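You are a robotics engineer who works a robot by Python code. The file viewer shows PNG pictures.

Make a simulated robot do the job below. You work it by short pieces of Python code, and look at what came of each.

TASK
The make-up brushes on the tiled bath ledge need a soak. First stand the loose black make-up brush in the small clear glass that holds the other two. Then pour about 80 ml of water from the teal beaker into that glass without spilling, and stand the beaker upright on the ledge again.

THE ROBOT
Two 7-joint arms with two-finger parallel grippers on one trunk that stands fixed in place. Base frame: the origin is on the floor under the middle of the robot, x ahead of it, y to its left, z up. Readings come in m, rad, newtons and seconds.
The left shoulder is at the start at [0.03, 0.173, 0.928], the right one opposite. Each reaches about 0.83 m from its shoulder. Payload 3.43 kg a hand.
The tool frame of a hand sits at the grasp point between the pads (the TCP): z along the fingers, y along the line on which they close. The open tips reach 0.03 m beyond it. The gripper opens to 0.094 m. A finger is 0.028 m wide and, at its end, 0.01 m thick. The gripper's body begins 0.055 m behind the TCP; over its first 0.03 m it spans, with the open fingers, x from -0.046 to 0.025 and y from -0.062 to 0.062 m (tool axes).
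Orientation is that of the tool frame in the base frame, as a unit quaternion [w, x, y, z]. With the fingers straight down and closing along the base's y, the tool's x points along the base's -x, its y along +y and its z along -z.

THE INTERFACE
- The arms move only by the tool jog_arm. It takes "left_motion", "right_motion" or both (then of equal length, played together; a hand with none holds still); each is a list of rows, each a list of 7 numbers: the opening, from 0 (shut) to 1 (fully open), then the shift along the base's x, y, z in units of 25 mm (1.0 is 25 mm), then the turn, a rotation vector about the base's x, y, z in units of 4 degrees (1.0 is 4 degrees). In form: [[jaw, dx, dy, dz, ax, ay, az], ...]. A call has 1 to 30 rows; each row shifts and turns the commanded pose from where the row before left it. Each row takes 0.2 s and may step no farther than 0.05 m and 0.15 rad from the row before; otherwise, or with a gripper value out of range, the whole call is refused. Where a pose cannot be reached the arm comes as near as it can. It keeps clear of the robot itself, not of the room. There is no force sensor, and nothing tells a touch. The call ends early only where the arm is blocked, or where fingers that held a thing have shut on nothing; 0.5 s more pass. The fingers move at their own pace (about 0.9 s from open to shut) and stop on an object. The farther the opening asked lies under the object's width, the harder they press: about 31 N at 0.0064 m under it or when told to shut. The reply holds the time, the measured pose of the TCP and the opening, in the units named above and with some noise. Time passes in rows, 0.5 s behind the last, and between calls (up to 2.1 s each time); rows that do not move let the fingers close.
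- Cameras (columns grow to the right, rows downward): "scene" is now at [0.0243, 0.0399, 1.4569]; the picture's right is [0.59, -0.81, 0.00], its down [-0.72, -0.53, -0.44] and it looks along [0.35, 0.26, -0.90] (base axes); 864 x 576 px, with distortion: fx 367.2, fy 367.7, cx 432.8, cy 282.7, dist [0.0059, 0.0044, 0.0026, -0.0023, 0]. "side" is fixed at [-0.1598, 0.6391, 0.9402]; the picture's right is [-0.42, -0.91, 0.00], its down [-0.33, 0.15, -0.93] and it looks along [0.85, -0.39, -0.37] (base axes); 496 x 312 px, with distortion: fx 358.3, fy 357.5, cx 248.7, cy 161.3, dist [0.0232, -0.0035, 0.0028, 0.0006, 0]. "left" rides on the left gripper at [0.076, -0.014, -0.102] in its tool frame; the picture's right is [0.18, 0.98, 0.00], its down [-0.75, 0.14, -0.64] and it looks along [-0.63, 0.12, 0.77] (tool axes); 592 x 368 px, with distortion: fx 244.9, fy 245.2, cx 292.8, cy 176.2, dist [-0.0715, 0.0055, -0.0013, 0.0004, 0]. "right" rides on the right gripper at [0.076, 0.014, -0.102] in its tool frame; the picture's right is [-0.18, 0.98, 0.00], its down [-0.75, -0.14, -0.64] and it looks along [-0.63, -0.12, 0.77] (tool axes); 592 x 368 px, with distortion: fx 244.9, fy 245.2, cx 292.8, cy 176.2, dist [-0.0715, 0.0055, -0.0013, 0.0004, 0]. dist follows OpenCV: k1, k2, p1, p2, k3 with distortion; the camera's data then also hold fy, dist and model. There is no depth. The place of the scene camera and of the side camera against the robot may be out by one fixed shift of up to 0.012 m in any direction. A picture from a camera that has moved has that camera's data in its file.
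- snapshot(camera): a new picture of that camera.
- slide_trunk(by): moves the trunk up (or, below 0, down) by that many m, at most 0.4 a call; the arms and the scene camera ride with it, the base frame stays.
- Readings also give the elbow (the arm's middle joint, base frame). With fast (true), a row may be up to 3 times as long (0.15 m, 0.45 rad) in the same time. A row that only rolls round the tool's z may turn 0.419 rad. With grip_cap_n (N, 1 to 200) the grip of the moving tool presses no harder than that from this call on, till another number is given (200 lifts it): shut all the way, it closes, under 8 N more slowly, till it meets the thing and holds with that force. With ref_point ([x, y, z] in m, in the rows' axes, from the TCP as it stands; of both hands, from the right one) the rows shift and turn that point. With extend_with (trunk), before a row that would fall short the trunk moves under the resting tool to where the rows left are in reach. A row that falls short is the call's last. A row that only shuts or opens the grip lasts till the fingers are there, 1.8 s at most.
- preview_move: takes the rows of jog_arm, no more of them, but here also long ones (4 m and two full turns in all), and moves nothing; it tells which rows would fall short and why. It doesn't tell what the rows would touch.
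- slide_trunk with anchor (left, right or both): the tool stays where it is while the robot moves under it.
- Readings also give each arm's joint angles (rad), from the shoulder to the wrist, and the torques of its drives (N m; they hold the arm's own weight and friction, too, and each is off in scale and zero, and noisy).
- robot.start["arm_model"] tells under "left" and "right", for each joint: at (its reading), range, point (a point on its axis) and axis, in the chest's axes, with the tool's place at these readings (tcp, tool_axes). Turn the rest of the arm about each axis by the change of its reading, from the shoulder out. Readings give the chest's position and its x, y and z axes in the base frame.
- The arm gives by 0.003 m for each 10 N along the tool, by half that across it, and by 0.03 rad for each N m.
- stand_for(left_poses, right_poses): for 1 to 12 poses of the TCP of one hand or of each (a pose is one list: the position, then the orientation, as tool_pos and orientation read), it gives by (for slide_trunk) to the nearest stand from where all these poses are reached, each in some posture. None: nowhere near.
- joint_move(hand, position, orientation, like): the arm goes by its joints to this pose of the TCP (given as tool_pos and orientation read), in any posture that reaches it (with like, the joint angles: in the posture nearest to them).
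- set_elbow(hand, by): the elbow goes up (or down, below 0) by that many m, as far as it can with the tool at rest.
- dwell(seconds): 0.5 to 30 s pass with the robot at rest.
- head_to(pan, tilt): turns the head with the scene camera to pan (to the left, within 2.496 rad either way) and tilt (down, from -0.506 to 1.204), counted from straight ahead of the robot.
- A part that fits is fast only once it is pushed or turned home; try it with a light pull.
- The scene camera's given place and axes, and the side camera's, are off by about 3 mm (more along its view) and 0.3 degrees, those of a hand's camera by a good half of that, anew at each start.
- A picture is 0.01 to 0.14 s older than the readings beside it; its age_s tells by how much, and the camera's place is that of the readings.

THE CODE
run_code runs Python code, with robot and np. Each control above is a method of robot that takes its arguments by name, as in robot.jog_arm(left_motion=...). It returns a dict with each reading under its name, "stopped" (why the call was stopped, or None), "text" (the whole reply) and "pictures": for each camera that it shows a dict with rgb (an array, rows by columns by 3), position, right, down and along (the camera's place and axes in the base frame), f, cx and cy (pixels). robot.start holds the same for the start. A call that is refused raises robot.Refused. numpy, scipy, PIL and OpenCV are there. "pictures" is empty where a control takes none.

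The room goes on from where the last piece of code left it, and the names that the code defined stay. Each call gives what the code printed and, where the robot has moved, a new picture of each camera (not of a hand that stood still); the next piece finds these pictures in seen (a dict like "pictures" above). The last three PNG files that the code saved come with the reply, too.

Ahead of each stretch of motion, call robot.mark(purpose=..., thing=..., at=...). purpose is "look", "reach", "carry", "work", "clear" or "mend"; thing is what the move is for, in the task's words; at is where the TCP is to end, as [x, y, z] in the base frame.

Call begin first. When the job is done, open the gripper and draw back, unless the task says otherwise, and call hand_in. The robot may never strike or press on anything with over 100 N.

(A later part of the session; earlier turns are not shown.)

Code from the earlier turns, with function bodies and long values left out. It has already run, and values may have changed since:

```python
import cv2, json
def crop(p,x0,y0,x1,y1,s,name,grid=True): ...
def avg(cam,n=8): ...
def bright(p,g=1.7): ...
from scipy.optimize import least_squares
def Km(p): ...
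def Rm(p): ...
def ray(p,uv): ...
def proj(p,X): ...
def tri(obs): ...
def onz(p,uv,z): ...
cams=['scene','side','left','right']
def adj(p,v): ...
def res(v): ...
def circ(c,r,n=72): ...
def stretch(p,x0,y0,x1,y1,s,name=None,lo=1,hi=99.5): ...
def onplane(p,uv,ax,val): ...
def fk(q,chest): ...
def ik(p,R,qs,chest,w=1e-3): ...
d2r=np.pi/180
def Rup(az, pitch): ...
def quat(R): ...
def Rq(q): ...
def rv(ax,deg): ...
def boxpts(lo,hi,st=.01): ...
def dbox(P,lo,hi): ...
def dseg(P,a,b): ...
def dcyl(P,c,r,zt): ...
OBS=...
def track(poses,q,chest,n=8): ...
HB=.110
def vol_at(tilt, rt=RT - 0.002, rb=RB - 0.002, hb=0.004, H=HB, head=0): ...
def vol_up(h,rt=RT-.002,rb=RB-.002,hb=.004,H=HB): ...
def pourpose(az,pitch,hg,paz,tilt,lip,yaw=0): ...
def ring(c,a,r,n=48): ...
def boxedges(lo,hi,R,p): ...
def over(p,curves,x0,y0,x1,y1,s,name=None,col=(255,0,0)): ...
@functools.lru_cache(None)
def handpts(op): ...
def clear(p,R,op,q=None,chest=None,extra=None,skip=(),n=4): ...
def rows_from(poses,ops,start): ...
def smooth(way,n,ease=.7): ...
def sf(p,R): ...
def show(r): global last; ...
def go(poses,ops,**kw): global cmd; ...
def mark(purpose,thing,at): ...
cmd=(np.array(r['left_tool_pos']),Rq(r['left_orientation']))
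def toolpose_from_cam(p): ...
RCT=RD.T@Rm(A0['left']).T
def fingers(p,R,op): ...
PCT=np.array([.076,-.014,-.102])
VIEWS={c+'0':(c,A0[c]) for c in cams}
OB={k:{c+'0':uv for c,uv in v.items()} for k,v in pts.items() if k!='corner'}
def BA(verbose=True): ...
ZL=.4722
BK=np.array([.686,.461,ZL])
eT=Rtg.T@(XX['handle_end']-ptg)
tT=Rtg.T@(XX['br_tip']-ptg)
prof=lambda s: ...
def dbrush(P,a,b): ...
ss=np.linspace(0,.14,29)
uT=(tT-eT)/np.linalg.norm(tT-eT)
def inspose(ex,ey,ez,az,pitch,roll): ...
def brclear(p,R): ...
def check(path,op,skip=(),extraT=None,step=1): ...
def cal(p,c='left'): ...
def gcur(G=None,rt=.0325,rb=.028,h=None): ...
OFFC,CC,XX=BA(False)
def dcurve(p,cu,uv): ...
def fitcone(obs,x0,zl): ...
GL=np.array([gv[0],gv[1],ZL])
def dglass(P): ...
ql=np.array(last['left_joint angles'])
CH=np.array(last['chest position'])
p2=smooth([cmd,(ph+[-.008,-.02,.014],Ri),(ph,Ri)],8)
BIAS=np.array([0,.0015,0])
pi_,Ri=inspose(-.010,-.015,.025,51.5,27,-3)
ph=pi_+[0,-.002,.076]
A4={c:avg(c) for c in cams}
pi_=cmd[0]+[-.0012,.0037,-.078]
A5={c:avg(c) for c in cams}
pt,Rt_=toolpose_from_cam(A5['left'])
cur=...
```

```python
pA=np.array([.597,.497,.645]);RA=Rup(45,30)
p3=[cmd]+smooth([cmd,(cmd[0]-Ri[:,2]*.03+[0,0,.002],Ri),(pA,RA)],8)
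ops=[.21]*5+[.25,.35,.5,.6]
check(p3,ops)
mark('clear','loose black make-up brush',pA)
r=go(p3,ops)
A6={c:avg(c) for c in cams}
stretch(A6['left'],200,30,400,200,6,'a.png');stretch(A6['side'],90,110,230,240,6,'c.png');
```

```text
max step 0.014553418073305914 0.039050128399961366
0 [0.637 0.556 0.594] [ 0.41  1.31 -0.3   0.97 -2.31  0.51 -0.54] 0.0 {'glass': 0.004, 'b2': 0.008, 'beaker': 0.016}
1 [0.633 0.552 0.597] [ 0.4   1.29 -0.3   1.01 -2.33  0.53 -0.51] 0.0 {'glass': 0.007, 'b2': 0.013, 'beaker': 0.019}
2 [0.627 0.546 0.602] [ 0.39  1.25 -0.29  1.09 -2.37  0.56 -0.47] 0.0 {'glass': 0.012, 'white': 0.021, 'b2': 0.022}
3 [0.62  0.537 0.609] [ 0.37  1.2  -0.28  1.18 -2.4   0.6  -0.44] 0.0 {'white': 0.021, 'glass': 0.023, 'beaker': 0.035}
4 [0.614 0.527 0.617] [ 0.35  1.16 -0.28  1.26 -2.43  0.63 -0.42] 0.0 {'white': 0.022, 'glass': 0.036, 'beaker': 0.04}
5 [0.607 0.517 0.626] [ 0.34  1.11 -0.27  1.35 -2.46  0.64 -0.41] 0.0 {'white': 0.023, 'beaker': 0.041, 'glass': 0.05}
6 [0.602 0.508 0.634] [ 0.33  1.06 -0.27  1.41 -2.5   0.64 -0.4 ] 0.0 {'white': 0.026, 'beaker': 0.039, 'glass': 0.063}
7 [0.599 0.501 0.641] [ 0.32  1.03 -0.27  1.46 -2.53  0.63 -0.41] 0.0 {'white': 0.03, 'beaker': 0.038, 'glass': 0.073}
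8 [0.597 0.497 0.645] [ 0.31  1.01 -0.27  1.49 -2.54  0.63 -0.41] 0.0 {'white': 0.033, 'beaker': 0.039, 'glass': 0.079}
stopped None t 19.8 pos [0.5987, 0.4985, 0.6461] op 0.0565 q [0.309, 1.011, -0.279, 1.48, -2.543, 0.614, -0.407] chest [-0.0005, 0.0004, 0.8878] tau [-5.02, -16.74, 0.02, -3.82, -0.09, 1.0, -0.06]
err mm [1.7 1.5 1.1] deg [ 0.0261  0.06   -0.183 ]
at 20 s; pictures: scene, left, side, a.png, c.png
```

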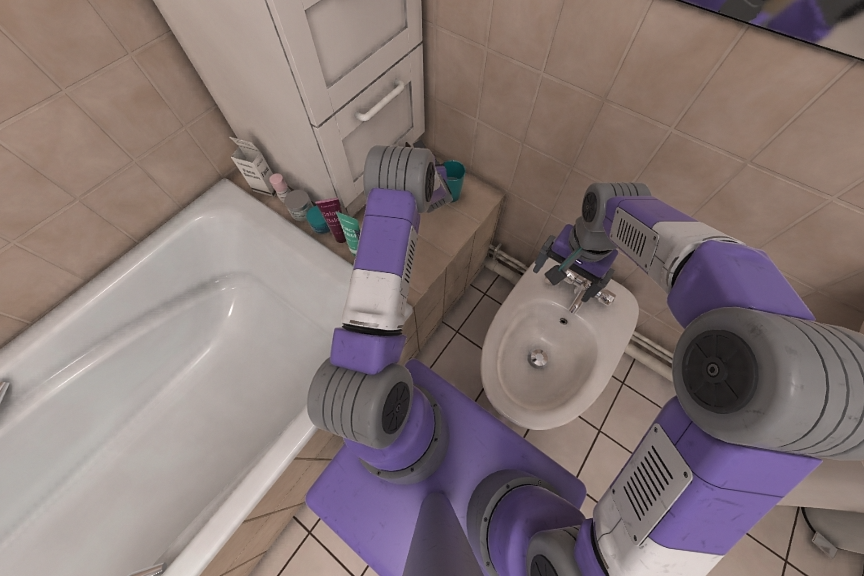

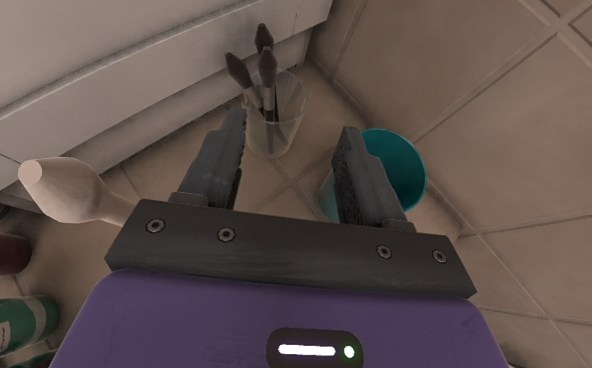

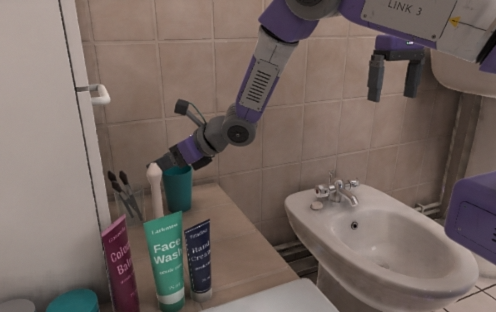

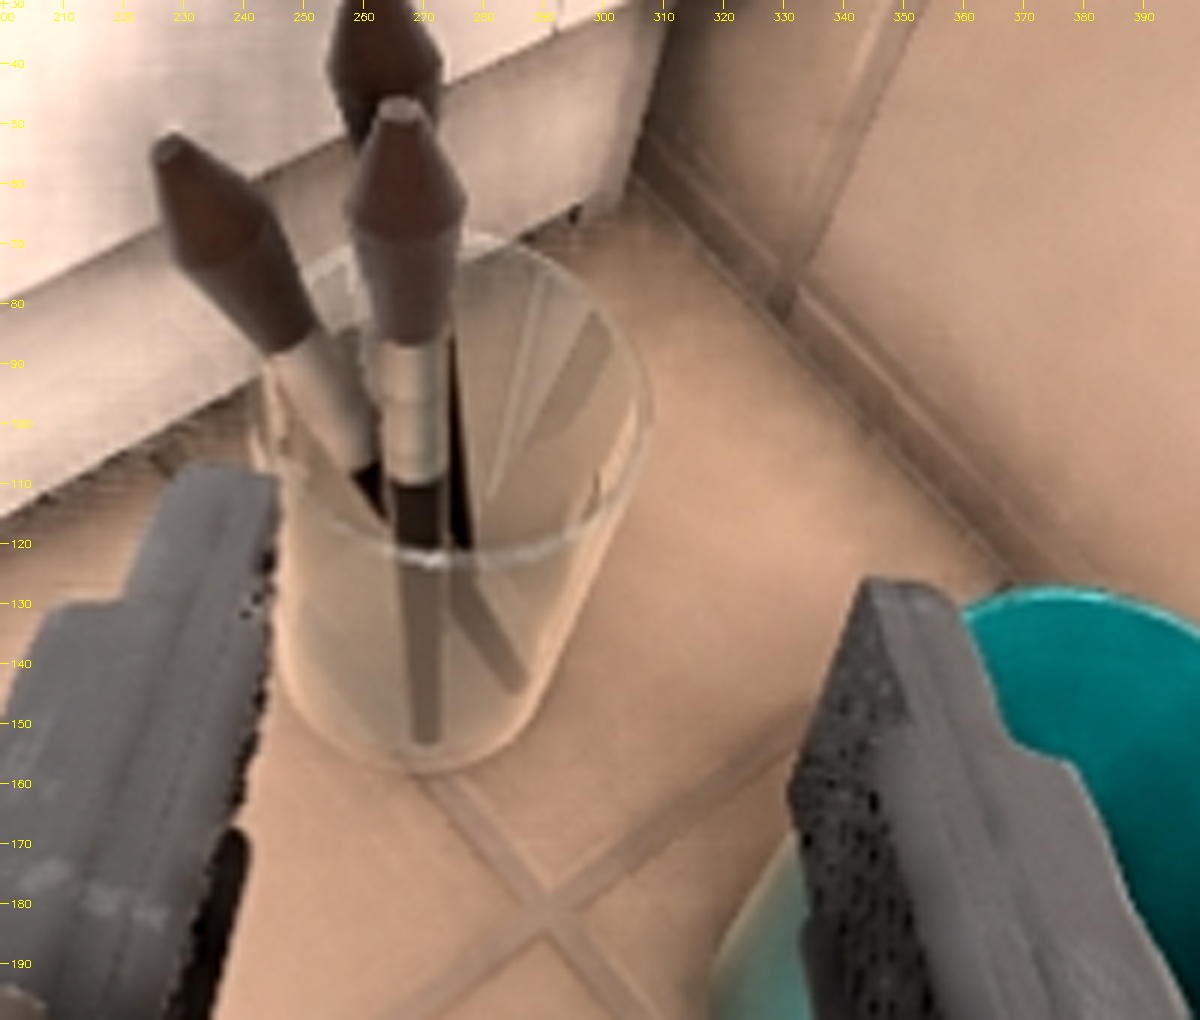

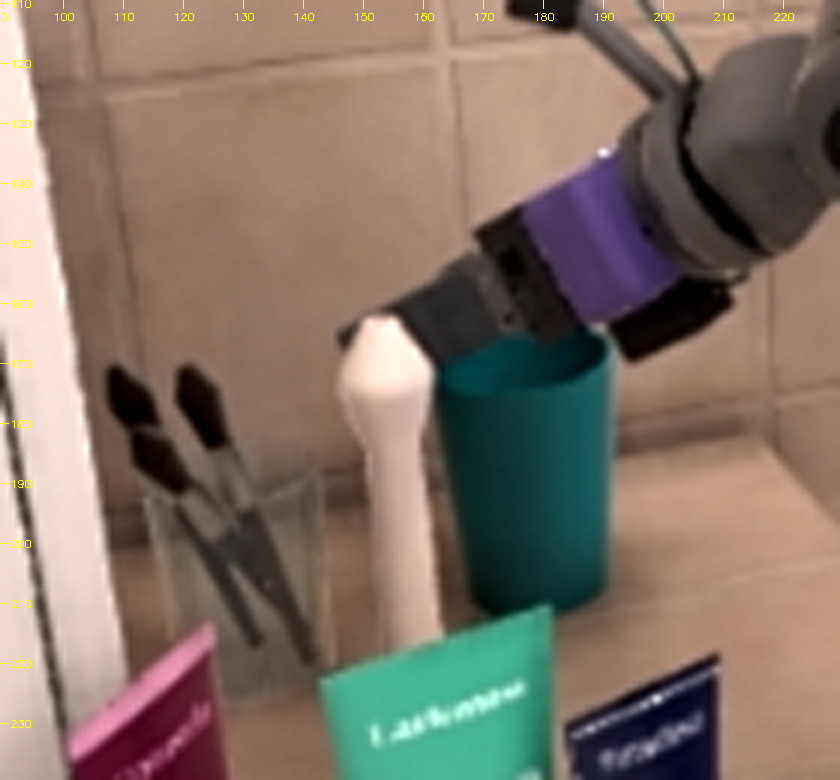

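```python
for n,A in(('4',A4),('5',A5),('6',A6)): VIEWS['left'+n]=('left',A['left'])
OB['b2tip'].update(left4=(228.3,140.5),left5=(232.3,74.8),left6=(227.5,53.7));OB['b1tip'].update(left4=(265,114.7),left5=(288.5,39.5),left6=(262,25.3))
OB['b2end'].update(left6=(285.2,144));OB['tile_x1'].update(left6=(290.5,181.3))
OB['b3tip']=dict(left6=(266,47.8),side0=(120.2,170.7));OB['b3end']=dict(left6=(270.3,152.3),side0=(141,219.5))
OFFC,CC,XX=BA()
gobs2=[(CC['left3'],'t',[(252,80.7),(223.6,108),(250,137.3),(270,87.2),(236,85)]),(CC['left3'],'b',[(250,151.5),(235.5,143)]),
(CC['left1'],'t',[(478.5,256.5)]),(CC['left1'],'s',[(406,192),(409.3,229),(454,183),(466.3,219),(477.6,253),(430,179.5)]),(CC['side0'],'s',[(113.3,193),(143.3,190),(117.5,212),(144.7,218)]),(CC['right0'],'s',[(545,120.5),(576,143.5),(570,99.5),(590,110)]),
(CC['left6'],'t',[(280,68.3),(296,74.7),(308.4,96),(300.3,115.3),(274,123.8),(256,119.5),(240.7,98),(255,71.7)]),(CC['left6'],'b',[(268,158.8),(284,153.2),(251,152)]),(CC['left6'],'s',[(297,130),(245,135)])]
gv=fitcone(gobs2,[.667,.585,.085,.033,.029],ZL)
over(CC['left6'],gcur(np.array([gv[0],gv[1],ZL]),gv[3],gv[4],gv[2]),225,55,325,170,9,'a.png')
OBS['b3']=lambda P:dbrush(P,XX['b3end'],XX['b3tip'])
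ql=np.array(last['left_joint angles'])
pB=np.array([.592,.423,.625]);RB_=Rup(22,24)
for j3 in(-.5,-.7,-.9):
    qB,e=ik(pB,RB_,np.array([.1,1.3,j3,1.55,.25,-.7,-2.7]),CH);print(qB.round(2),e,fk(qB,CH)[2][3])
qB,e=ik(pB,RB_,np.array([.1,1.3,-.7,1.55,.25,-.7,-2.7]),CH)
for s in np.linspace(0,1,9):
    q=ql+(qB-ql)*s;p,R,P,_=fk(q,CH);print(p.round(3),R[:,2].round(2),clear(p,R,.056,q,CH))
```

```text
handle_end [0.6306 0.381  0.4766] {}
ferr_lo [0.5564 0.3808 0.478 ] {'side0': (0.2, 1.0)}
ferr_hi [0.5269 0.3801 0.4799] {}
br_tip [0.4913 0.3803 0.4808] {}
beak_top [0.6862 0.4605 0.5828] {}
tile_x1 [0.6499 0.5182 0.4716] {'left1': (1.0, -0.1)}
tile_x2 [0.4987 0.5187 0.4712] {}
b1tip [0.6723 0.6203 0.6111] {'left3': (1.2, 0.7)}
b2tip [0.635  0.6173 0.6001] {}
b2end [0.6746 0.5614 0.4775] {}
b1end [0.6751 0.5808 0.4776] {}
white_top [0.5095 0.5435 0.6771] {}
b2ferr [0.652  0.5904 0.5432] {'left3': (-1.3, -0.1), 'left1': (-0.9, -0.2)}
b3tip [0.6586 0.596  0.6124] {}
b3end [0.6512 0.5636 0.4779] {}
{'scene': array([-0.0021,  0.0005,  0.0005, -0.0009, -0.0006,  0.0003]), 'side': array([-0.0041,  0.0026, -0.0022, -0.    ,  0.0004, -0.0002]), 'left': array([-0.0001, -0.    , -0.0011,  0.0002,  0.0034,  0.0002]), 'right': array([-0.0004,  0.0003,  0.001 , -0.0011, -0.0007, -0.0009])}
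[0.664  0.5833 0.0905 0.0339 0.03  ] [ 0.   1.2 -0.3  0.4  0.2  0.1  0.  -0.3  0.5 -0.5 -0.4 -0.5 -0.3  0.4 -0.3 -0.1  0.   0.4  0.2  0.3  0.5  1.7 -0.3 -0.9 -0.1  0.6  0.2 -1.1  0.1  0.4 -0.2
  0.3 -0.8 -0.3 -0.1]
[ 0.06  1.14 -0.67  1.69 -0.06 -0.88 -2.83] 2.5229141231058568e-06 [0.333  0.2474 0.9757]
[ 0.01  1.18 -0.74  1.69 -0.06 -0.88 -2.75] 2.556393110403766e-06 [0.3378 0.2319 0.9705]
[-0.04  1.22 -0.81  1.69 -0.06 -0.89 -2.67] 2.6093834638038218e-06 [0.3418 0.217  0.9644]
[0.598 0.5   0.644] [ 0.61  0.61 -0.5 ] {'white': 0.031, 'beaker': 0.039, 'glass': 0.077, 'b3': 0.08}
[0.56  0.481 0.594] [ 0.46  0.55 -0.7 ] {'white': 0.02, 'beaker': 0.042, 'tubes': 0.08, 'glass': 0.086}
[0.532 0.45  0.557] [ 0.35  0.42 -0.84] {'white': 0.032, 'ledge': 0.049, 'tubes': 0.074, 'beaker': 0.074}
[0.519 0.415 0.536] [ 0.32  0.26 -0.91] {'ledge': 0.03, 'white': 0.066, 'tubes': 0.082, 'beaker': 0.102}
[0.522 0.385 0.528] [ 0.38  0.13 -0.92] {'ledge': 0.02, 'white': 0.083, 'tubes': 0.094, 'beaker': 0.113}
[0.539 0.368 0.534] [ 0.49  0.06 -0.87] {'ledge': 0.022, 'white': 0.095, 'tubes': 0.1, 'beaker': 0.11}
[0.563 0.369 0.553] [ 0.64  0.07 -0.76] {'ledge': 0.04, 'beaker': 0.082, 'tubes': 0.097, 'white': 0.103}
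[0.583 0.389 0.583] [ 0.77  0.18 -0.61] {'beaker': 0.052, 'ledge': 0.076, 'tubes': 0.095, 'white': 0.096}
[0.592 0.423 0.625] [ 0.85  0.34 -0.41] {'beaker': 0.05, 'white': 0.076, 'tubes': 0.094, 'glass': 0.107}
at 20 s; pictures: a.png
```

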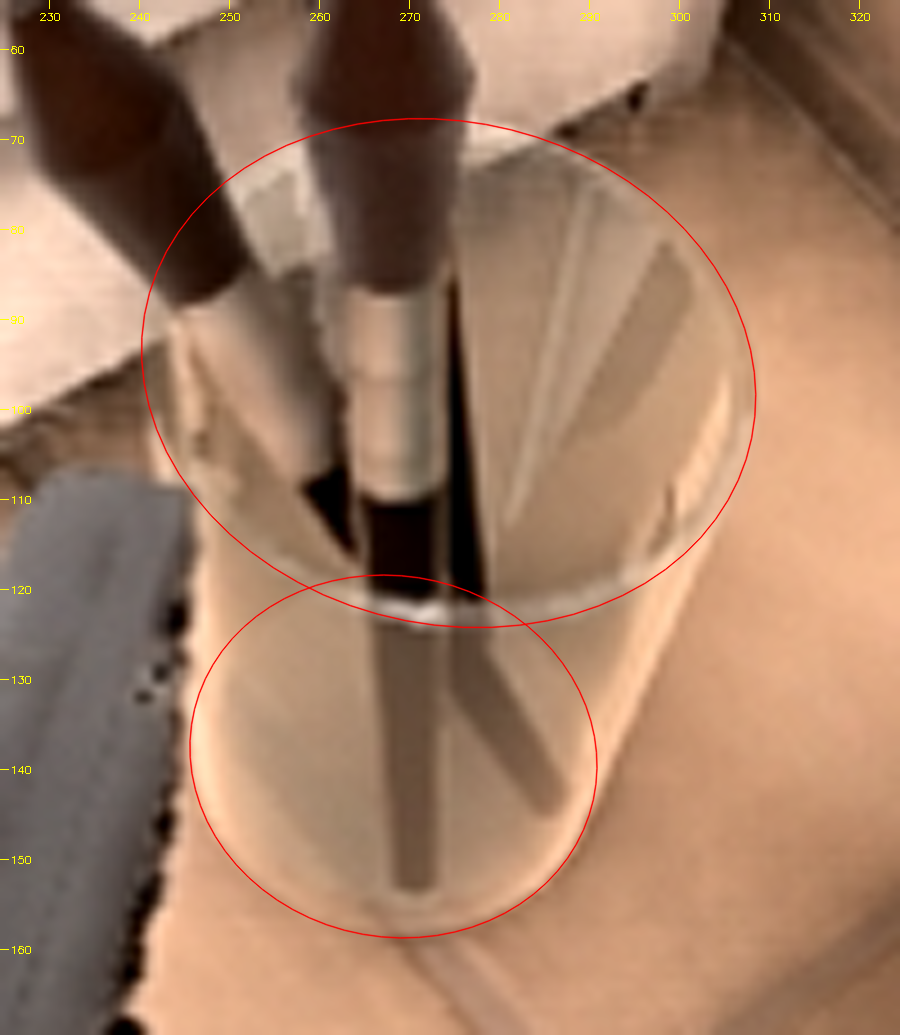

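```python
GL=np.array([gv[0],gv[1],ZL])
for pB,RB_ in[(np.array([.61,.43,.63]),Rup(22,45)),(np.array([.615,.43,.64]),Rup(22,48))]:
    qB,e=ik(pB,RB_,np.array([.1,1.1,-.65,1.4,0,-.25,-2.7]),CH);print(qB.round(2),e,fk(qB,CH)[2][3])
    for s in np.linspace(0,1,11):
        q=ql+(qB-ql)*s;p,R,P,_=fk(q,CH);print(p.round(3),R[:,2].round(2),R[:,0].round(2),clear(p,R,.056,q,CH,n=3))
```

```text
[ 0.17  0.99 -0.48  1.5  -0.3  -0.24 -2.82] 3.985815377190151e-06 [0.3097 0.2853 1.0077]
[0.598 0.5   0.644] [ 0.61  0.61 -0.5 ] [0.35 0.35 0.87] {'white': 0.031, 'beaker': 0.039, 'glass': 0.077}
[0.578 0.5   0.626] [ 0.51  0.61 -0.6 ] [0.47 0.38 0.79] {'white': 0.019, 'beaker': 0.04, 'glass': 0.078}
[0.562 0.493 0.61 ] [ 0.43  0.58 -0.69] [0.57 0.42 0.71] {'white': 0.012, 'beaker': 0.046, 'tubes': 0.08}
[0.551 0.48  0.597] [ 0.38  0.52 -0.77] [0.64 0.45 0.62] {'white': 0.015, 'beaker': 0.053, 'tubes': 0.076}
[0.546 0.465 0.588] [ 0.35  0.44 -0.82] [0.7  0.46 0.55] {'white': 0.025, 'beaker': 0.059, 'tubes': 0.076}
[0.548 0.449 0.584] [ 0.36  0.36 -0.86] [0.74 0.46 0.5 ] {'white': 0.04, 'beaker': 0.061, 'ledge': 0.075}
[0.555 0.435 0.584] [ 0.39  0.29 -0.87] [0.76 0.44 0.49] {'white': 0.056, 'beaker': 0.061, 'ledge': 0.077}
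[0.567 0.425 0.589] [ 0.45  0.24 -0.86] [0.76 0.4  0.51] {'beaker': 0.057, 'white': 0.066, 'ledge': 0.084}
[0.582 0.42  0.599] [ 0.52  0.22 -0.83] [0.74 0.37 0.56] {'beaker': 0.049, 'white': 0.074, 'ledge': 0.093}
[0.597 0.422 0.613] [ 0.59  0.22 -0.77] [0.71 0.32 0.63] {'beaker': 0.038, 'white': 0.078, 'glass': 0.101}
[0.61 0.43 0.63] [ 0.66  0.26 -0.71] [0.66 0.26 0.71] {'beaker': 0.04, 'white': 0.076, 'glass': 0.098}
[ 0.2   0.96 -0.41  1.45 -0.28 -0.11 -2.88] 5.222807949837185e-06 [0.3037 0.2938 1.0132]
[0.598 0.5   0.644] [ 0.61  0.61 -0.5 ] [0.35 0.35 0.87] {'white': 0.031, 'beaker': 0.039, 'glass': 0.077}
[0.58  0.502 0.63 ] [ 0.52  0.62 -0.59] [0.46 0.38 0.8 ] {'white': 0.02, 'beaker': 0.041, 'glass': 0.078}
[0.565 0.497 0.617] [ 0.44  0.59 -0.67] [0.56 0.41 0.72] {'white': 0.011, 'beaker': 0.047, 'glass': 0.078}
[0.556 0.487 0.607] [ 0.38  0.54 -0.75] [0.63 0.44 0.64] {'white': 0.013, 'beaker': 0.05, 'tubes': 0.079}
[0.551 0.474 0.599] [ 0.35  0.48 -0.81] [0.69 0.45 0.57] {'white': 0.021, 'beaker': 0.053, 'tubes': 0.08}
[0.553 0.459 0.596] [ 0.35  0.4  -0.84] [0.73 0.45 0.52] {'white': 0.034, 'beaker': 0.053, 'tubes': 0.084}
[0.56  0.445 0.597] [ 0.38  0.33 -0.86] [0.75 0.43 0.5 ] {'white': 0.05, 'beaker': 0.052, 'ledge': 0.088}
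[0.572 0.434 0.602] [ 0.43  0.27 -0.86] [0.76 0.4  0.51] {'beaker': 0.048, 'white': 0.061, 'ledge': 0.095}
[0.586 0.427 0.611] [ 0.49  0.24 -0.84] [0.75 0.37 0.55] {'beaker': 0.042, 'white': 0.071, 'glass': 0.101}
[0.601 0.426 0.624] [ 0.56  0.23 -0.8 ] [0.73 0.33 0.6 ] {'beaker': 0.041, 'white': 0.077, 'glass': 0.1}
[0.615 0.43  0.64 ] [ 0.62  0.25 -0.74] [0.69 0.28 0.67] {'beaker': 0.043, 'white': 0.078, 'glass': 0.102}
at 20 s; pictures: none, as the robot has not moved
```

```python
pB1,RB1=np.array([.612,.432,.635]),Rup(36,48)
p4=smooth([cmd,(pB1,RB1)],6);ops4=[.6,.7,.85,1,1,1]
check(p4,ops4)
q=ql
for p,R in p4:q,e=ik(p,R,q,CH)
q1=q
pB2,RB2=np.array([.597,.425,.56]),Rup(22,18)
qB,e=ik(pB2,RB2,np.array([.05,1.5,-.85,1.5,.1,-.75,-2.65]),CH);print(qB.round(2),e,fk(qB,CH)[2][3])
for s in np.linspace(0,1,11):
    q=q1+(qB-q1)*s;p,R,P,_=fk(q,CH);print(p.round(3),R[:,2].round(2),R[:,0].round(2),clear(p,R,.094,q,CH,n=3))
def vcam(p,R):
    c=dict(A6['left']);c['position']=p+R@PCT;M=R@RCT;c['right'],c['down'],c['along']=M.T;return c
for z,r_ in((.11,.0375),(.05,.031)):
    uv=proj(vcam(pB1,RB1),circ(BK+[0,0,z],r_));print(uv.min(0),uv.max(0))
```

```text
max step 0.014739879930197994 0.07684887023905439
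0 [0.599 0.49  0.644] [ 0.29  1.   -0.28  1.49 -2.52  0.58 -0.43] 0.0 {'beaker': 0.036, 'white': 0.038, 'glass': 0.081}
1 [0.601 0.479 0.642] [ 0.27  0.99 -0.3   1.49 -2.48  0.51 -0.47] 0.0 {'beaker': 0.032, 'white': 0.045, 'glass': 0.084}
2 [0.604 0.464 0.64 ] [ 0.23  0.99 -0.33  1.48 -2.41  0.42 -0.53] 0.0 {'beaker': 0.029, 'white': 0.05, 'glass': 0.088}
3 [0.608 0.45  0.638] [ 0.18  0.99 -0.38  1.47 -2.33  0.31 -0.59] 0.0 {'beaker': 0.031, 'white': 0.055, 'glass': 0.09}
4 [0.61  0.439 0.636] [ 0.12  1.01 -0.47  1.45 -2.25  0.2  -0.63] 0.0 {'beaker': 0.036, 'white': 0.066, 'glass': 0.092}
5 [0.612 0.432 0.635] [ 0.08  1.02 -0.53  1.44 -2.2   0.13 -0.64] 0.0 {'beaker': 0.04, 'white': 0.071, 'glass': 0.094}
[ 0.03  1.49 -0.85  1.51  0.11 -1.02 -2.64] 1.4573162167463694e-06 [0.3521 0.2074 0.878 ]
[0.612 0.432 0.635] [ 0.54  0.39 -0.74] [0.6  0.44 0.67] {'beaker': 0.04, 'white': 0.071, 'glass': 0.094}
[0.593 0.415 0.598] [ 0.48  0.31 -0.82] [0.67 0.48 0.57] {'beaker': 0.044, 'white': 0.074, 'ledge': 0.092}
[0.579 0.395 0.569] [ 0.44  0.22 -0.87] [0.71 0.51 0.49] {'ledge': 0.06, 'beaker': 0.071, 'white': 0.084}
[0.573 0.376 0.547] [ 0.45  0.13 -0.88] [0.73 0.52 0.45] {'ledge': 0.035, 'beaker': 0.081, 'white': 0.098}
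[0.573 0.361 0.532] [ 0.49  0.06 -0.87] [0.73 0.52 0.44] {'ledge': 0.016, 'beaker': 0.084, 'white': 0.109}
[0.578 0.353 0.524] [ 0.56  0.02 -0.83] [0.71 0.51 0.49] {'ledge': 0.004, 'beaker': 0.08, 'white': 0.111}
[0.587 0.353 0.521] [ 0.64  0.01 -0.77] [0.67 0.49 0.56] {'ledge': 0.0, 'beaker': 0.068, 'tubes': 0.103}
[0.595 0.361 0.523] [ 0.73  0.05 -0.68] [0.59 0.45 0.67] {'ledge': 0.004, 'beaker': 0.053, 'tubes': 0.097}
[0.602 0.377 0.53 ] [ 0.81  0.13 -0.58] [0.5  0.38 0.78] {'ledge': 0.016, 'beaker': 0.038, 'tubes': 0.092}
[0.603 0.399 0.543] [ 0.86  0.23 -0.45] [0.39 0.27 0.88] {'beaker': 0.03, 'ledge': 0.037, 'white': 0.083}
[0.597 0.425 0.56 ] [ 0.88  0.36 -0.31] [0.29 0.12 0.95] {'beaker': 0.041, 'ledge': 0.061, 'white': 0.064}
[274.6736  27.88  ] [369.6401 122.2186]
[278.2141  70.1393] [338.6406 130.3915]
at 20 s; pictures: none, as the robot has not moved
```

```python
pB1,RB1=np.array([.612,.447,.645]),Rup(37,47)
p4=smooth([cmd,(pB1,RB1)],6);ops4=[.6,.7,.85,1,1,1]
check(p4,ops4)
q=ql
for p,R in p4:q,e=ik(p,R,q,CH)
q1=q
pB2,RB2=np.array([.615,.432,.635]),Rup(22,42)
qB,e=ik(pB2,RB2,np.array([.05,1.1,-.62,1.5,-.2,-.25,-2.65]),CH);print(qB.round(2),e,fk(qB,CH)[2][3])
for s in np.linspace(0,1,11):
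    q=q1+(qB-q1)*s;p,R,P,_=fk(q,CH);print(p.round(3),R[:,2].round(2),R[:,0].round(2),clear(p,R,.094,q,CH,n=3))
for z,r_ in((.11,.0375),(.05,.031)):
    uv=proj(vcam(pB2,RB2),circ(BK+[0,0,z],r_));print(uv.min(0),uv.max(0))
```

```text
max step 0.01140700155603188 0.07173816489083076
0 [0.599 0.492 0.645] [ 0.29  1.   -0.28  1.49 -2.52  0.58 -0.43] 0.0 {'white': 0.037, 'beaker': 0.037, 'glass': 0.081}
1 [0.601 0.483 0.645] [ 0.27  0.99 -0.3   1.49 -2.48  0.51 -0.47] 0.0 {'beaker': 0.035, 'white': 0.042, 'glass': 0.084}
2 [0.604 0.472 0.645] [ 0.24  0.98 -0.33  1.48 -2.41  0.41 -0.53] 0.0 {'beaker': 0.033, 'white': 0.044, 'glass': 0.087}
3 [0.608 0.461 0.645] [ 0.19  0.98 -0.39  1.46 -2.33  0.3  -0.59] 0.0 {'beaker': 0.034, 'white': 0.047, 'glass': 0.09}
4 [0.61  0.452 0.645] [ 0.13  0.99 -0.48  1.44 -2.25  0.19 -0.63] 0.0 {'beaker': 0.036, 'white': 0.055, 'glass': 0.092}
5 [0.612 0.447 0.645] [ 0.09  1.01 -0.54  1.43 -2.2   0.12 -0.64] 0.0 {'beaker': 0.038, 'white': 0.06, 'glass': 0.093}
[ 0.11  1.02 -0.57  1.51 -0.35 -0.31 -2.69] 1.9367111352483156e-06 [0.316  0.2711 1.005 ]
[0.612 0.447 0.645] [ 0.54  0.41 -0.73] [0.58 0.44 0.68] {'beaker': 0.038, 'white': 0.06, 'glass': 0.093}
[0.604 0.442 0.635] [ 0.52  0.38 -0.77] [0.63 0.44 0.64] {'beaker': 0.037, 'white': 0.059, 'glass': 0.092}
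[0.598 0.436 0.627] [ 0.5   0.34 -0.79] [0.66 0.44 0.61] {'beaker': 0.038, 'white': 0.06, 'glass': 0.092}
[0.595 0.429 0.622] [ 0.5   0.3  -0.81] [0.68 0.44 0.59] {'beaker': 0.041, 'white': 0.063, 'glass': 0.094}
[0.595 0.422 0.618] [ 0.51  0.26 -0.82] [0.7  0.42 0.58] {'beaker': 0.046, 'white': 0.067, 'glass': 0.096}
[0.597 0.417 0.616] [ 0.53  0.23 -0.81] [0.71 0.4  0.58] {'beaker': 0.051, 'white': 0.071, 'glass': 0.097}
[0.6   0.414 0.617] [ 0.56  0.21 -0.8 ] [0.71 0.38 0.6 ] {'beaker': 0.045, 'white': 0.074, 'glass': 0.096}
[0.604 0.413 0.62 ] [ 0.6   0.2  -0.78] [0.69 0.36 0.63] {'beaker': 0.041, 'white': 0.075, 'glass': 0.095}
[0.609 0.416 0.624] [ 0.63  0.21 -0.75] [0.67 0.32 0.66] {'beaker': 0.039, 'white': 0.074, 'glass': 0.092}
[0.613 0.422 0.629] [ 0.66  0.24 -0.71] [0.65 0.29 0.7 ] {'beaker': 0.042, 'white': 0.071, 'glass': 0.09}
[0.615 0.432 0.635] [ 0.69  0.28 -0.67] [0.62 0.25 0.74] {'beaker': 0.047, 'white': 0.064, 'glass': 0.087}
[246.8412  38.5282] [340.9646 126.6443]
[256.1062  82.4959] [316.207 139.952]
at 20 s; pictures: none, as the robot has not moved
```

```python
mark('reach','teal beaker',BK+[0,0,.06])
r=go(p4,ops4)
q1=np.array(r['left_joint angles'])
worst=min(min(clear(*fk(q1+(qB-q1)*s,CH)[:2],.094,q1+(qB-q1)*s,CH).values()) for s in np.linspace(0,1,11));print(worst)
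if worst>.025:
    r=robot.joint_move(hand='left',position=[float(v) for v in pB2],orientation=[float(v) for v in quat(RB2)],like=[float(v) for v in qB]);cmd=(pB2,RB2);show(r);print(r['text'])
A7={c:avg(c) for c in cams}
stretch(A7['left'],225,20,365,170,8,'a.png');
```

```text
stopped None t 21.4 pos [0.614, 0.4474, 0.6446] op 0.0938 q [0.11, 1.005, -0.511, 1.419, -2.175, 0.14, -0.689] chest [-0.0004, 0.0004, 0.8878] tau [-4.84, -16.31, -1.44, -3.94, -0.01, 0.74, -0.01]
err mm [ 2.   0.4 -0.4] deg [ 0.1336 -0.1319 -0.0024]
0.036
stopped None t 24.1 pos [0.6155, 0.4309, 0.634] op 0.0938 q [0.091, 1.031, -0.607, 1.504, -0.424, -0.323, -2.594] chest [-0.0005, 0.0004, 0.8881] tau [-4.78, -16.35, -1.26, -4.22, 0.07, -0.85, -0.03]
err mm [ 0.5 -1.1 -1. ] deg [-0.2443  0.1461 -0.2677]
time: 24.1
left_tool_pos: [0.6155, 0.4309, 0.634]
left_orientation: [-0.075, 0.898, 0.173, 0.398]
left_opening: 0.0938
left_joint angles: [0.091, 1.031, -0.607, 1.504, -0.424, -0.323, -2.594]
left_joint torques: [-4.78, -16.35, -1.26, -4.22, 0.07, -0.85, -0.03]
left_elbow: [0.3171, 0.2662, 1.0039]
right_tool_pos: [0.4283, 0.029, 0.804]
right_orientation: [0.0, 0.0, 1.0, 0.0]
right_opening: 0.0939
right_joint angles: [-0.688, 0.677, -0.222, 1.698, -0.204, 0.96, 0.635]
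right_joint torques: [-4.45, -10.48, 1.66, -7.97, 0.14, -0.11, 0.02]
right_elbow: [0.2126, -0.1223, 1.1523]
trunk travel left (down, up): [-0.004, 0.406]
chest position: [-0.0005, 0.0004, 0.8881]
chest axes: [[1.0, 0.0, 0.0], [0.0, 1.0, -0.0001], [0.0, 0.0001, 1.0]]
head pan, tilt: [0.634, 1.115]
at 24 s; pictures: scene, left, side, a.png
```

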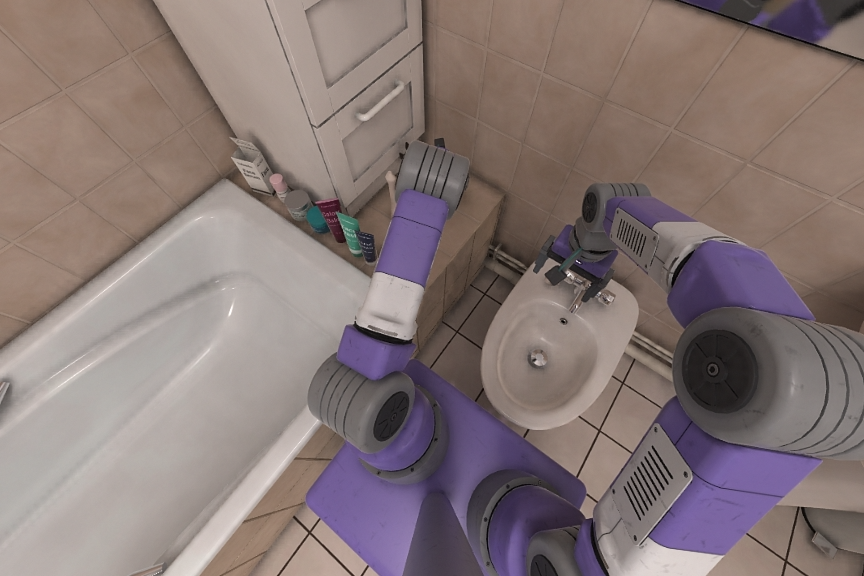

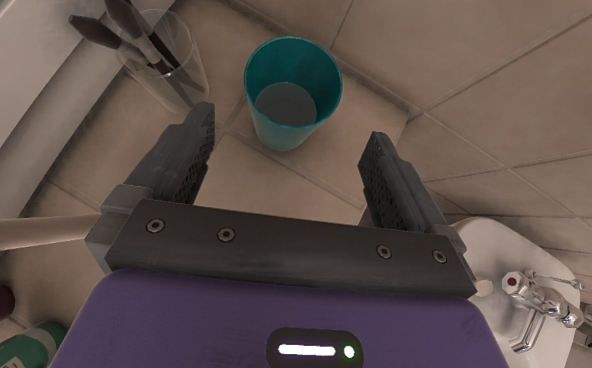

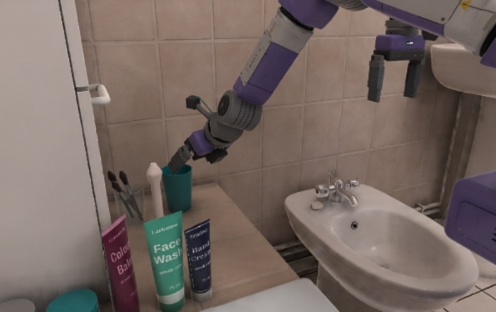

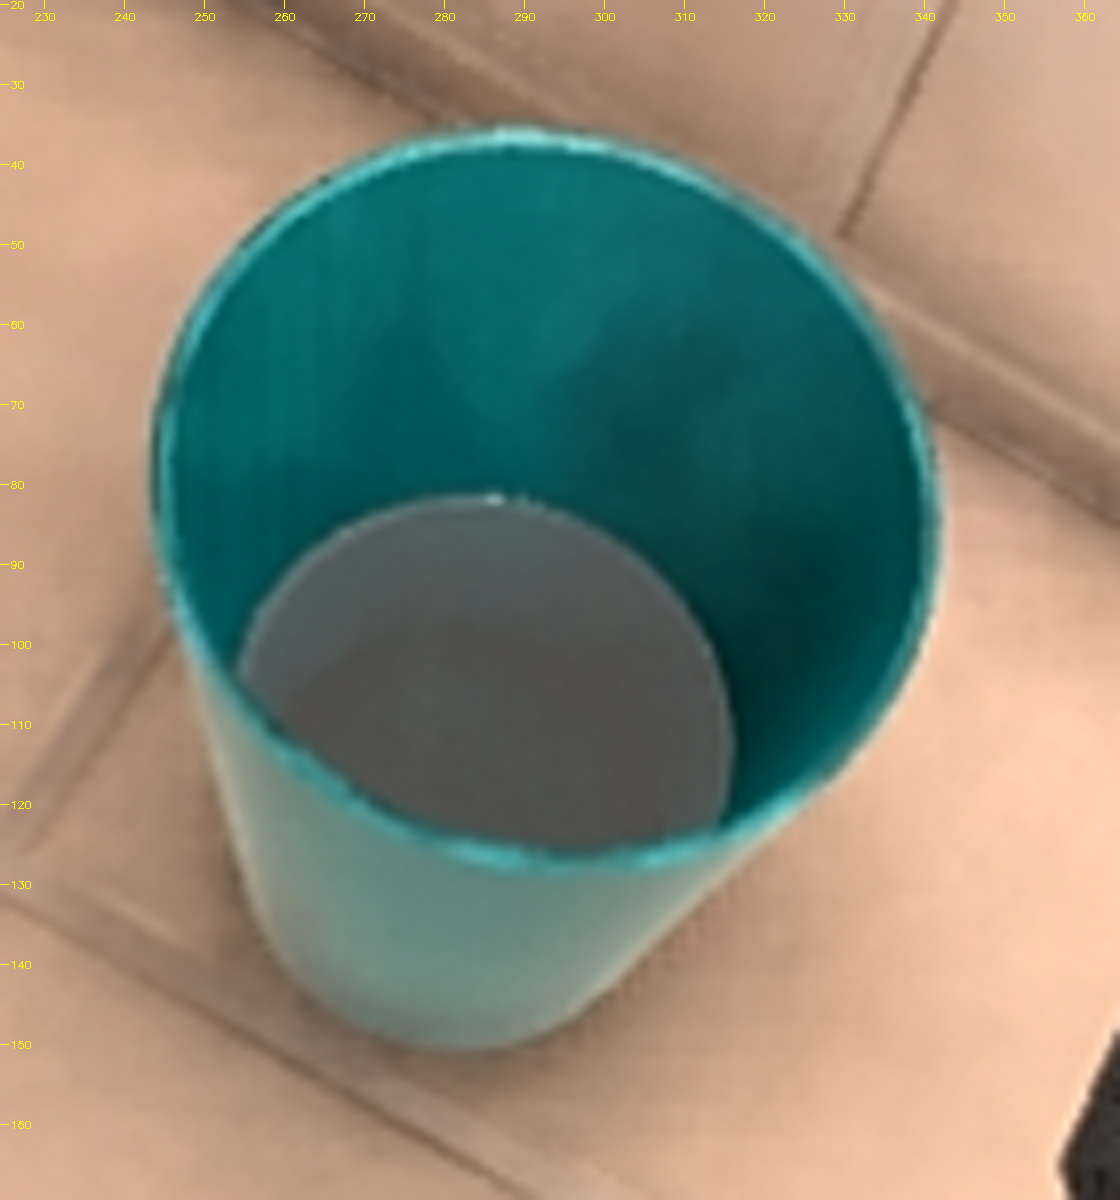

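```python
from scipy.ndimage import map_coordinates
VIEWS['left7']=('left',A7['left'])
OB['tile_x1'].update(left7=(223.5,128.5));OB['b2tip'].update(left7=(75.5,18.5))
OFFC,CC,XX=BA(False);print(CC['left7']['position']-A7['left']['position'],[proj(CC['left7'],XX[k]) for k in('tile_x1','b2tip')])
def teal(p):
    f=p['flt'];return (f[...,1]-f[...,0])
def edgepts(p,curve3,sigimg,w=4,minc=10):
    Q=cv2.convexHull(proj(p,curve3).astype(np.float32))[:,0].astype(float)
    Q=np.vstack([Q,Q[:1]]);s=np.r_[0,np.cumsum(np.linalg.norm(np.diff(Q,axis=0),axis=1))];t=np.linspace(0,s[-1],61)[:-1]
    P=np.stack([np.interp(t,s,Q[:,i]) for i in(0,1)],1);T=np.roll(P,-1,0)-np.roll(P,1,0);N=np.stack([T[:,1],-T[:,0]],1);N/=np.linalg.norm(N,axis=1)[:,None]
    if ((P-P.mean(0))*N).sum()<0:N=-N
    out=[];k=np.linspace(-w,w,8*w+1)
    for a,n in zip(P,N):
        L=a+k[:,None]*n;v=map_coordinates(sigimg,[L[:,1],L[:,0]],order=3,prefilter=False,mode='nearest');g=-np.gradient(v);i=g.argmax()
        if 3<i<len(k)-4 and v[:i].max()-v[i:].min()>minc and v[-1]<-12 and v[:i].max()>3: out.append(L[i])
    return out
cone=np.vstack([circ(BK+[0,0,HB],.0385),circ(BK,.0295)])
bobs=[(CC[n],'s',edgepts(CC[n],cone,teal(CC[n]))) for n in('left7','right0','right1','side0','scene0','left0','left6','left3')]
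print([len(b[2]) for b in bobs])
bobs.append((CC['left7'],'t',[(297,128.6),(276,124.8),(262,116.3),(314,125.8)]))
def fitcone(obs,x0,zl):
    def f(v):
        T=circ([v[0],v[1],zl+v[2]],v[3],180);B=circ([v[0],v[1],zl],v[4],180);out=[]
        for p,k,uvs in obs:
            H=cv2.convexHull(proj(p,{'t':T,'b':B,'s':np.vstack([T,B])}[k]).astype(np.float32));out+=[cv2.pointPolygonTest(H,(float(u),float(v_)),True) for u,v_ in uvs]
        return out
    s=least_squares(f,x0,diff_step=1e-3,x_scale=.001,loss='soft_l1',f_scale=.5);print(s.x,'rms',np.sqrt((s.fun**2).mean()));return s.x
bv=fitcone(bobs,[.686,.461,.11,.0385,.0295],ZL)
bv7=fitcone([bobs[0],bobs[-1]],[.686,.461,.11,.0385,.0295],ZL)
wpts=[(254.2,102),(258,93.6),(266,86.3),(275,82.4),(285,81.1),(296,83.4),(305,88.8),(312,97.3),(315.8,107),(316.3,115),(315,121)]
ipts=[(290,38.1),(246.3,78),(339.7,85),(297,126.1),(262,47),(322,50)]
for B in(bv,bv7):
    s=least_squares(lambda v:[dcurve(CC['left7'],circ([B[0],B[1],ZL+v[0]],v[1],180),uv) for uv in wpts],[.05,.031],diff_step=1e-3);print('water',s.x,s.fun.round(1),'outer r there',B[4]+(B[3]-B[4])*s.x[0]/B[2])
    s=least_squares(lambda v:[dcurve(CC['left7'],circ([B[0],B[1],ZL+B[2]],v[0],180),uv) for uv in ipts],[.036],diff_step=1e-3);print('inner rim',s.x,s.fun.round(1))
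B=bv;c0=np.array([B[0],B[1],ZL])
over(CC['left7'],[circ(c0+[0,0,B[2]],B[3]),circ(c0,B[4]),circ(c0+[0,0,.003],B[4]-.0017)],225,20,365,170,8,'a.png');
```

```text
[-0.0023  0.0002  0.0037] [array([[224.8511, 128.062 ]]), array([[74.6843, 18.8117]])]
[23, 58, 56, 53, 60, 40, 14, 20]
[0.6863 0.4604 0.1108 0.0394 0.03  ] rms 0.49086071193512015
[0.6834 0.4604 0.1163 0.0388 0.0294] rms 0.9651552394215145
water [0.0498 0.0331] [-1.  -1.1 -0.5 -0.2 -0.2 -0.1  0.1  0.6  0.7  0.8  1. ] outer r there 0.03424263864051516
inner rim [0.0382] [-0.8 -0.4  1.   1.  -1.   0.1]
water [0.0562 0.0322] [-0.3 -0.4  0.   0.2 -0.  -0.2 -0.1  0.1  0.1  0.1  0.3] outer r there 0.0339213167034526
inner rim [0.0369] [-0.2  0.2  0.1  0.  -0.1  0. ]
at 24 s; pictures: a.png
```

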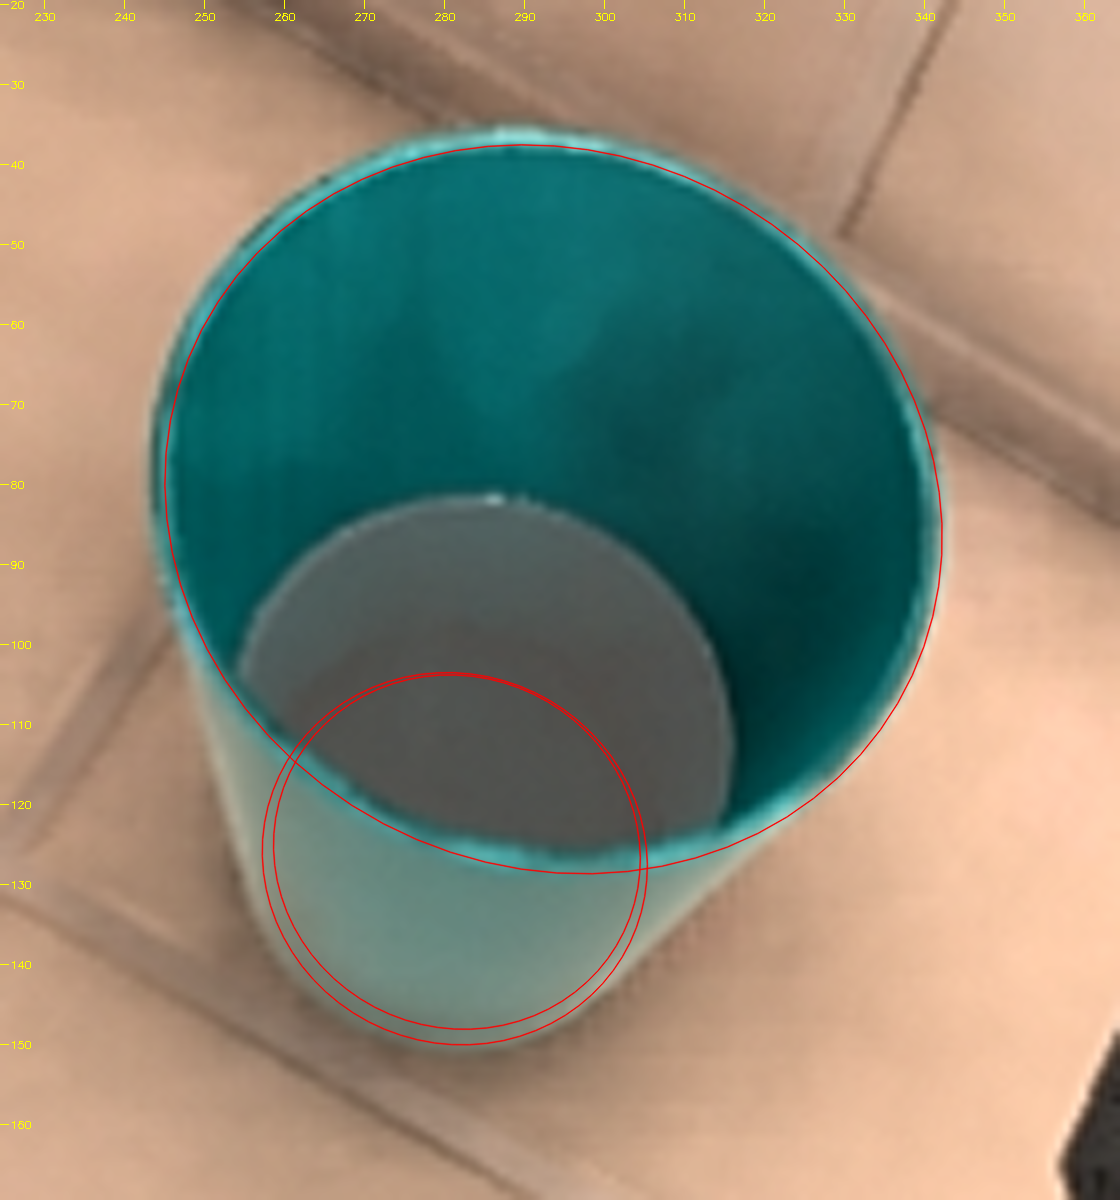

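```python
opts=[(290,35.2),(243.2,78),(342.5,85),(297,128.7),(260,44.8),(324,47.8),(276,124.8),(314,125.8),(336,108),(247,61),(307,38.4),(274,37.6),(335.5,62)]
spts=[(282,151),(267,146.5),(296,147),(258.5,137),(252.3,118),(310,134.8)]
def jf(v):
    cx,cy,H,rt,rb,hw,wall=v[:7];c7=adj(cal(A7['left']),np.r_[v[7:10],0,0,0]);c0=np.array([cx,cy,ZL])
    T=circ(c0+[0,0,H],rt,180);B=circ(c0,rb,180);out=[]
    def dd(p,cu,uvs):
        Hh=cv2.convexHull(proj(p,cu).astype(np.float32));return [cv2.pointPolygonTest(Hh,(float(u),float(w)),True) for u,w in uvs]
    for p,k,uvs in bobs[1:]: out+=[(x+v[10]*100)*.7 for x in dd(p,np.vstack([T,B]),uvs)]
    out+=[3*x for x in dd(c7,T,opts)+dd(c7,np.vstack([T,B]),spts)+dd(c7,circ(c0+[0,0,H],rt-wall,180),ipts)+dd(c7,circ(c0+[0,0,hw],rb+(rt-rb)*hw/H-wall,180),wpts)]
    return np.r_[out,v[7:10]/.0015]
def numjac(f,h=2e-5):
    def J(v):
        return np.stack([(f(v+h*e)-f(v-h*e))/(2*h) for e in np.eye(len(v))],1)
    return J
s=least_squares(jf,np.r_[bv,.05,.002,0,0,0,0],jac=numjac(jf),loss='soft_l1');print(s.x,(s.fun[-39:-3]/3).round(1));bj=s.x
HB,RT,RB,HW,WALL=bj[2:7];BK=np.array([bj[0],bj[1],ZL])
for hb in(.002,.004,.006):
    V0=vol_up(HW,RT-WALL,RB-WALL,hb,HB);print(hb,round(V0),[(t,round(V0-vol_at(t,RT-WALL,RB-WALL,hb,HB))) for t in range(56,80,2)])
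```

```text
[ 0.6863  0.4602  0.1112  0.0398  0.0312  0.05    0.0024 -0.0004 -0.0002 -0.0001 -0.0046] [-0.3  0.2  0.1  0.1 -0.  -0.3 -0.1 -0.   0.2  0.2 -0.2 -0.1  0.4  0.   0.1 -0.4  0.3 -0.  -0.6 -0.   0.1  0.1 -0.4  0.   0.2 -0.3 -0.4  0.1  0.3  0.  -0.1
 -0.1  0.1  0.  -0.   0.1]
0.002 143 [(56, -30), (58, -16), (60, -1), (62, 14), (64, 29), (66, 44), (68, 58), (70, 72), (72, 85), (74, 97), (76, 108), (78, 118)]
0.004 138 [(56, -30), (58, -16), (60, -1), (62, 14), (64, 28), (66, 43), (68, 56), (70, 70), (72, 82), (74, 94), (76, 104), (78, 114)]
0.006 133 [(56, -30), (58, -16), (60, -1), (62, 13), (64, 27), (66, 41), (68, 54), (70, 67), (72, 79), (74, 90), (76, 101), (78, 110)]
at 24 s; pictures: none, as the robot has not moved
```

```python
HB,RT,RB,WALL=.1108,.0395,.0305,.0021
bpts=np.vstack([circ([0,0,z],RB+(RT-RB)*z/HB,72) for z in np.linspace(0,HB,24)])
OBS['beaker']=lambda P:np.hypot(np.maximum(np.linalg.norm(P[:,:2]-BK[:2],axis=1)-np.interp(P[:,2]-ZL,[0,HB],[RB,RT]),0),np.maximum(P[:,2]-ZL-HB,0))
for pitch,hg in[(8,.06),(10,.058),(6,.062)]:
  for az,paz in[(40,112),(40,116),(40,120),(44,116)]:
    d=np.array([np.cos(paz*d2r),np.sin(paz*d2r),0]);lip=GL+[0,0,.0905+.014]-d*.018
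    q=np.array([.25,1.6,-.8,.8,0,-.6,-1.6]);s=''
    for t in(58,74):
        p,R,B=pourpose(az,pitch,hg,paz,t,lip);q,e=ik(p,R,q,CH);s+=f' J4 {q[3]:.2f} J6 {q[5]:.2f} e{e:.3f}'
    print(pitch,hg,az,paz,s,clear(p,R,.072,q,CH,B,skip=('beaker',),n=5))
Rb=Rup(22,8);pb=BK+[0,0,.06]
p5=smooth([cmd,(pb-Rb[:,2]*.072+[0,0,.02],Rup(22,16)),(pb-Rb[:,2]*.035+[0,0,.002],Rb),(pb,Rb)],14)
check(p5,.094)
```

```text
8 0.06 40 112  J4 0.79 J6 -0.49 e0.000 J4 0.84 J6 -0.55 e0.000 {'glass': 0.01, 'b3': 0.019, 'white': 0.02, 'b1': 0.034, 'b2': 0.037}
8 0.06 40 116  J4 0.72 J6 -0.50 e0.000 J4 0.79 J6 -0.57 e0.000 {'glass': 0.01, 'b3': 0.019, 'white': 0.02, 'b1': 0.033, 'b2': 0.038}
8 0.06 40 120  J4 0.60 J6 -0.50 e0.000 J4 0.71 J6 -0.58 e0.000 {'glass': 0.01, 'white': 0.019, 'b3': 0.02, 'b1': 0.032, 'wall': 0.035}
8 0.06 44 116  J4 0.73 J6 -0.41 e0.000 J4 0.80 J6 -0.49 e0.000 {'glass': 0.01, 'b3': 0.019, 'white': 0.02, 'b1': 0.033, 'b2': 0.038}
10 0.058 40 112  J4 0.79 J6 -0.49 e0.000 J4 0.83 J6 -0.56 e0.000 {'glass': 0.01, 'b3': 0.019, 'white': 0.023, 'b1': 0.034, 'b2': 0.037}
10 0.058 40 116  J4 0.72 J6 -0.49 e0.000 J4 0.78 J6 -0.57 e0.000 {'glass': 0.01, 'b3': 0.019, 'white': 0.023, 'b1': 0.033, 'b2': 0.038}
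10 0.058 40 120  J4 0.61 J6 -0.49 e0.000 J4 0.70 J6 -0.58 e0.000 {'glass': 0.01, 'b3': 0.02, 'white': 0.022, 'b1': 0.032, 'wall': 0.035}
10 0.058 44 116  J4 0.73 J6 -0.41 e0.000 J4 0.79 J6 -0.49 e0.000 {'glass': 0.01, 'b3': 0.019, 'white': 0.023, 'b1': 0.033, 'b2': 0.038}
6 0.062 40 112  J4 0.80 J6 -0.49 e0.000 J4 0.85 J6 -0.54 e0.000 {'glass': 0.01, 'white': 0.018, 'b3': 0.019, 'b1': 0.034, 'b2': 0.037}
6 0.062 40 116  J4 0.71 J6 -0.50 e0.000 J4 0.79 J6 -0.57 e0.000 {'glass': 0.01, 'white': 0.016, 'b3': 0.019, 'b1': 0.033, 'b2': 0.038}
6 0.062 40 120  J4 0.59 J6 -0.51 e0.000 J4 0.71 J6 -0.58 e0.000 {'glass': 0.01, 'white': 0.015, 'b3': 0.02, 'b1': 0.032, 'wall': 0.035}
6 0.062 44 116  J4 0.73 J6 -0.41 e0.000 J4 0.81 J6 -0.48 e0.000 {'glass': 0.01, 'white': 0.017, 'b3': 0.019, 'b1': 0.033, 'b2': 0.038}
max step 0.019751556460543204 0.07362202297450508
0 [0.615 0.432 0.631] [ 0.07  1.06 -0.65  1.51 -0.37 -0.38 -2.61] 0.0 {'beaker': 0.042, 'white': 0.064, 'glass': 0.084}
1 [0.615 0.432 0.624] [ 0.06  1.1  -0.68  1.52 -0.31 -0.45 -2.63] 0.0 {'beaker': 0.038, 'white': 0.064, 'glass': 0.081}
2 [0.615 0.432 0.615] [ 0.05  1.15 -0.7   1.53 -0.24 -0.55 -2.65] 0.0 {'beaker': 0.034, 'white': 0.064, 'glass': 0.076}
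3 [0.616 0.432 0.605] [ 0.05  1.2  -0.72  1.52 -0.16 -0.64 -2.68] 0.0 {'beaker': 0.029, 'white': 0.064, 'glass': 0.072}
4 [0.616 0.432 0.595] [ 0.06  1.26 -0.73  1.51 -0.09 -0.74 -2.71] 0.0 {'beaker': 0.026, 'white': 0.064, 'glass': 0.067}
5 [0.617 0.433 0.583] [ 0.08  1.33 -0.73  1.48 -0.02 -0.83 -2.74] 0.0 {'beaker': 0.023, 'white': 0.064, 'glass': 0.064}
6 [0.619 0.433 0.572] [ 0.11  1.39 -0.72  1.44  0.04 -0.91 -2.76] 0.0 {'beaker': 0.023, 'glass': 0.06, 'white': 0.064}
7 [0.62  0.434 0.562] [ 0.13  1.45 -0.72  1.38  0.09 -0.98 -2.78] 0.0 {'beaker': 0.023, 'glass': 0.058, 'ledge': 0.06}
8 [0.631 0.438 0.551] [ 0.18  1.53 -0.71  1.26  0.14 -1.02 -2.81] 0.0 {'beaker': 0.017, 'ledge': 0.044, 'glass': 0.051}
9 [0.647 0.444 0.542] [ 0.23  1.6  -0.71  1.09  0.17 -0.99 -2.84] 0.0 {'beaker': 0.011, 'ledge': 0.032, 'glass': 0.042}
10 [0.66  0.45  0.537] [ 0.27  1.64 -0.71  0.96  0.18 -0.93 -2.86] 0.0 {'beaker': 0.01, 'ledge': 0.027, 'glass': 0.036}
11 [0.672 0.454 0.534] [ 0.31  1.68 -0.71  0.85  0.19 -0.87 -2.88] 0.0 {'beaker': 0.011, 'ledge': 0.024, 'glass': 0.033}
12 [0.681 0.458 0.533] [ 0.34  1.71 -0.71  0.74  0.19 -0.81 -2.89] 0.0 {'beaker': 0.01, 'ledge': 0.023, 'glass': 0.032}
13 [0.686 0.46  0.532] [ 0.36  1.73 -0.71  0.67  0.2  -0.77 -2.9 ] 0.0 {'beaker': 0.01, 'ledge': 0.022, 'glass': 0.03}
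at 24 s; pictures: none, as the robot has not moved
```

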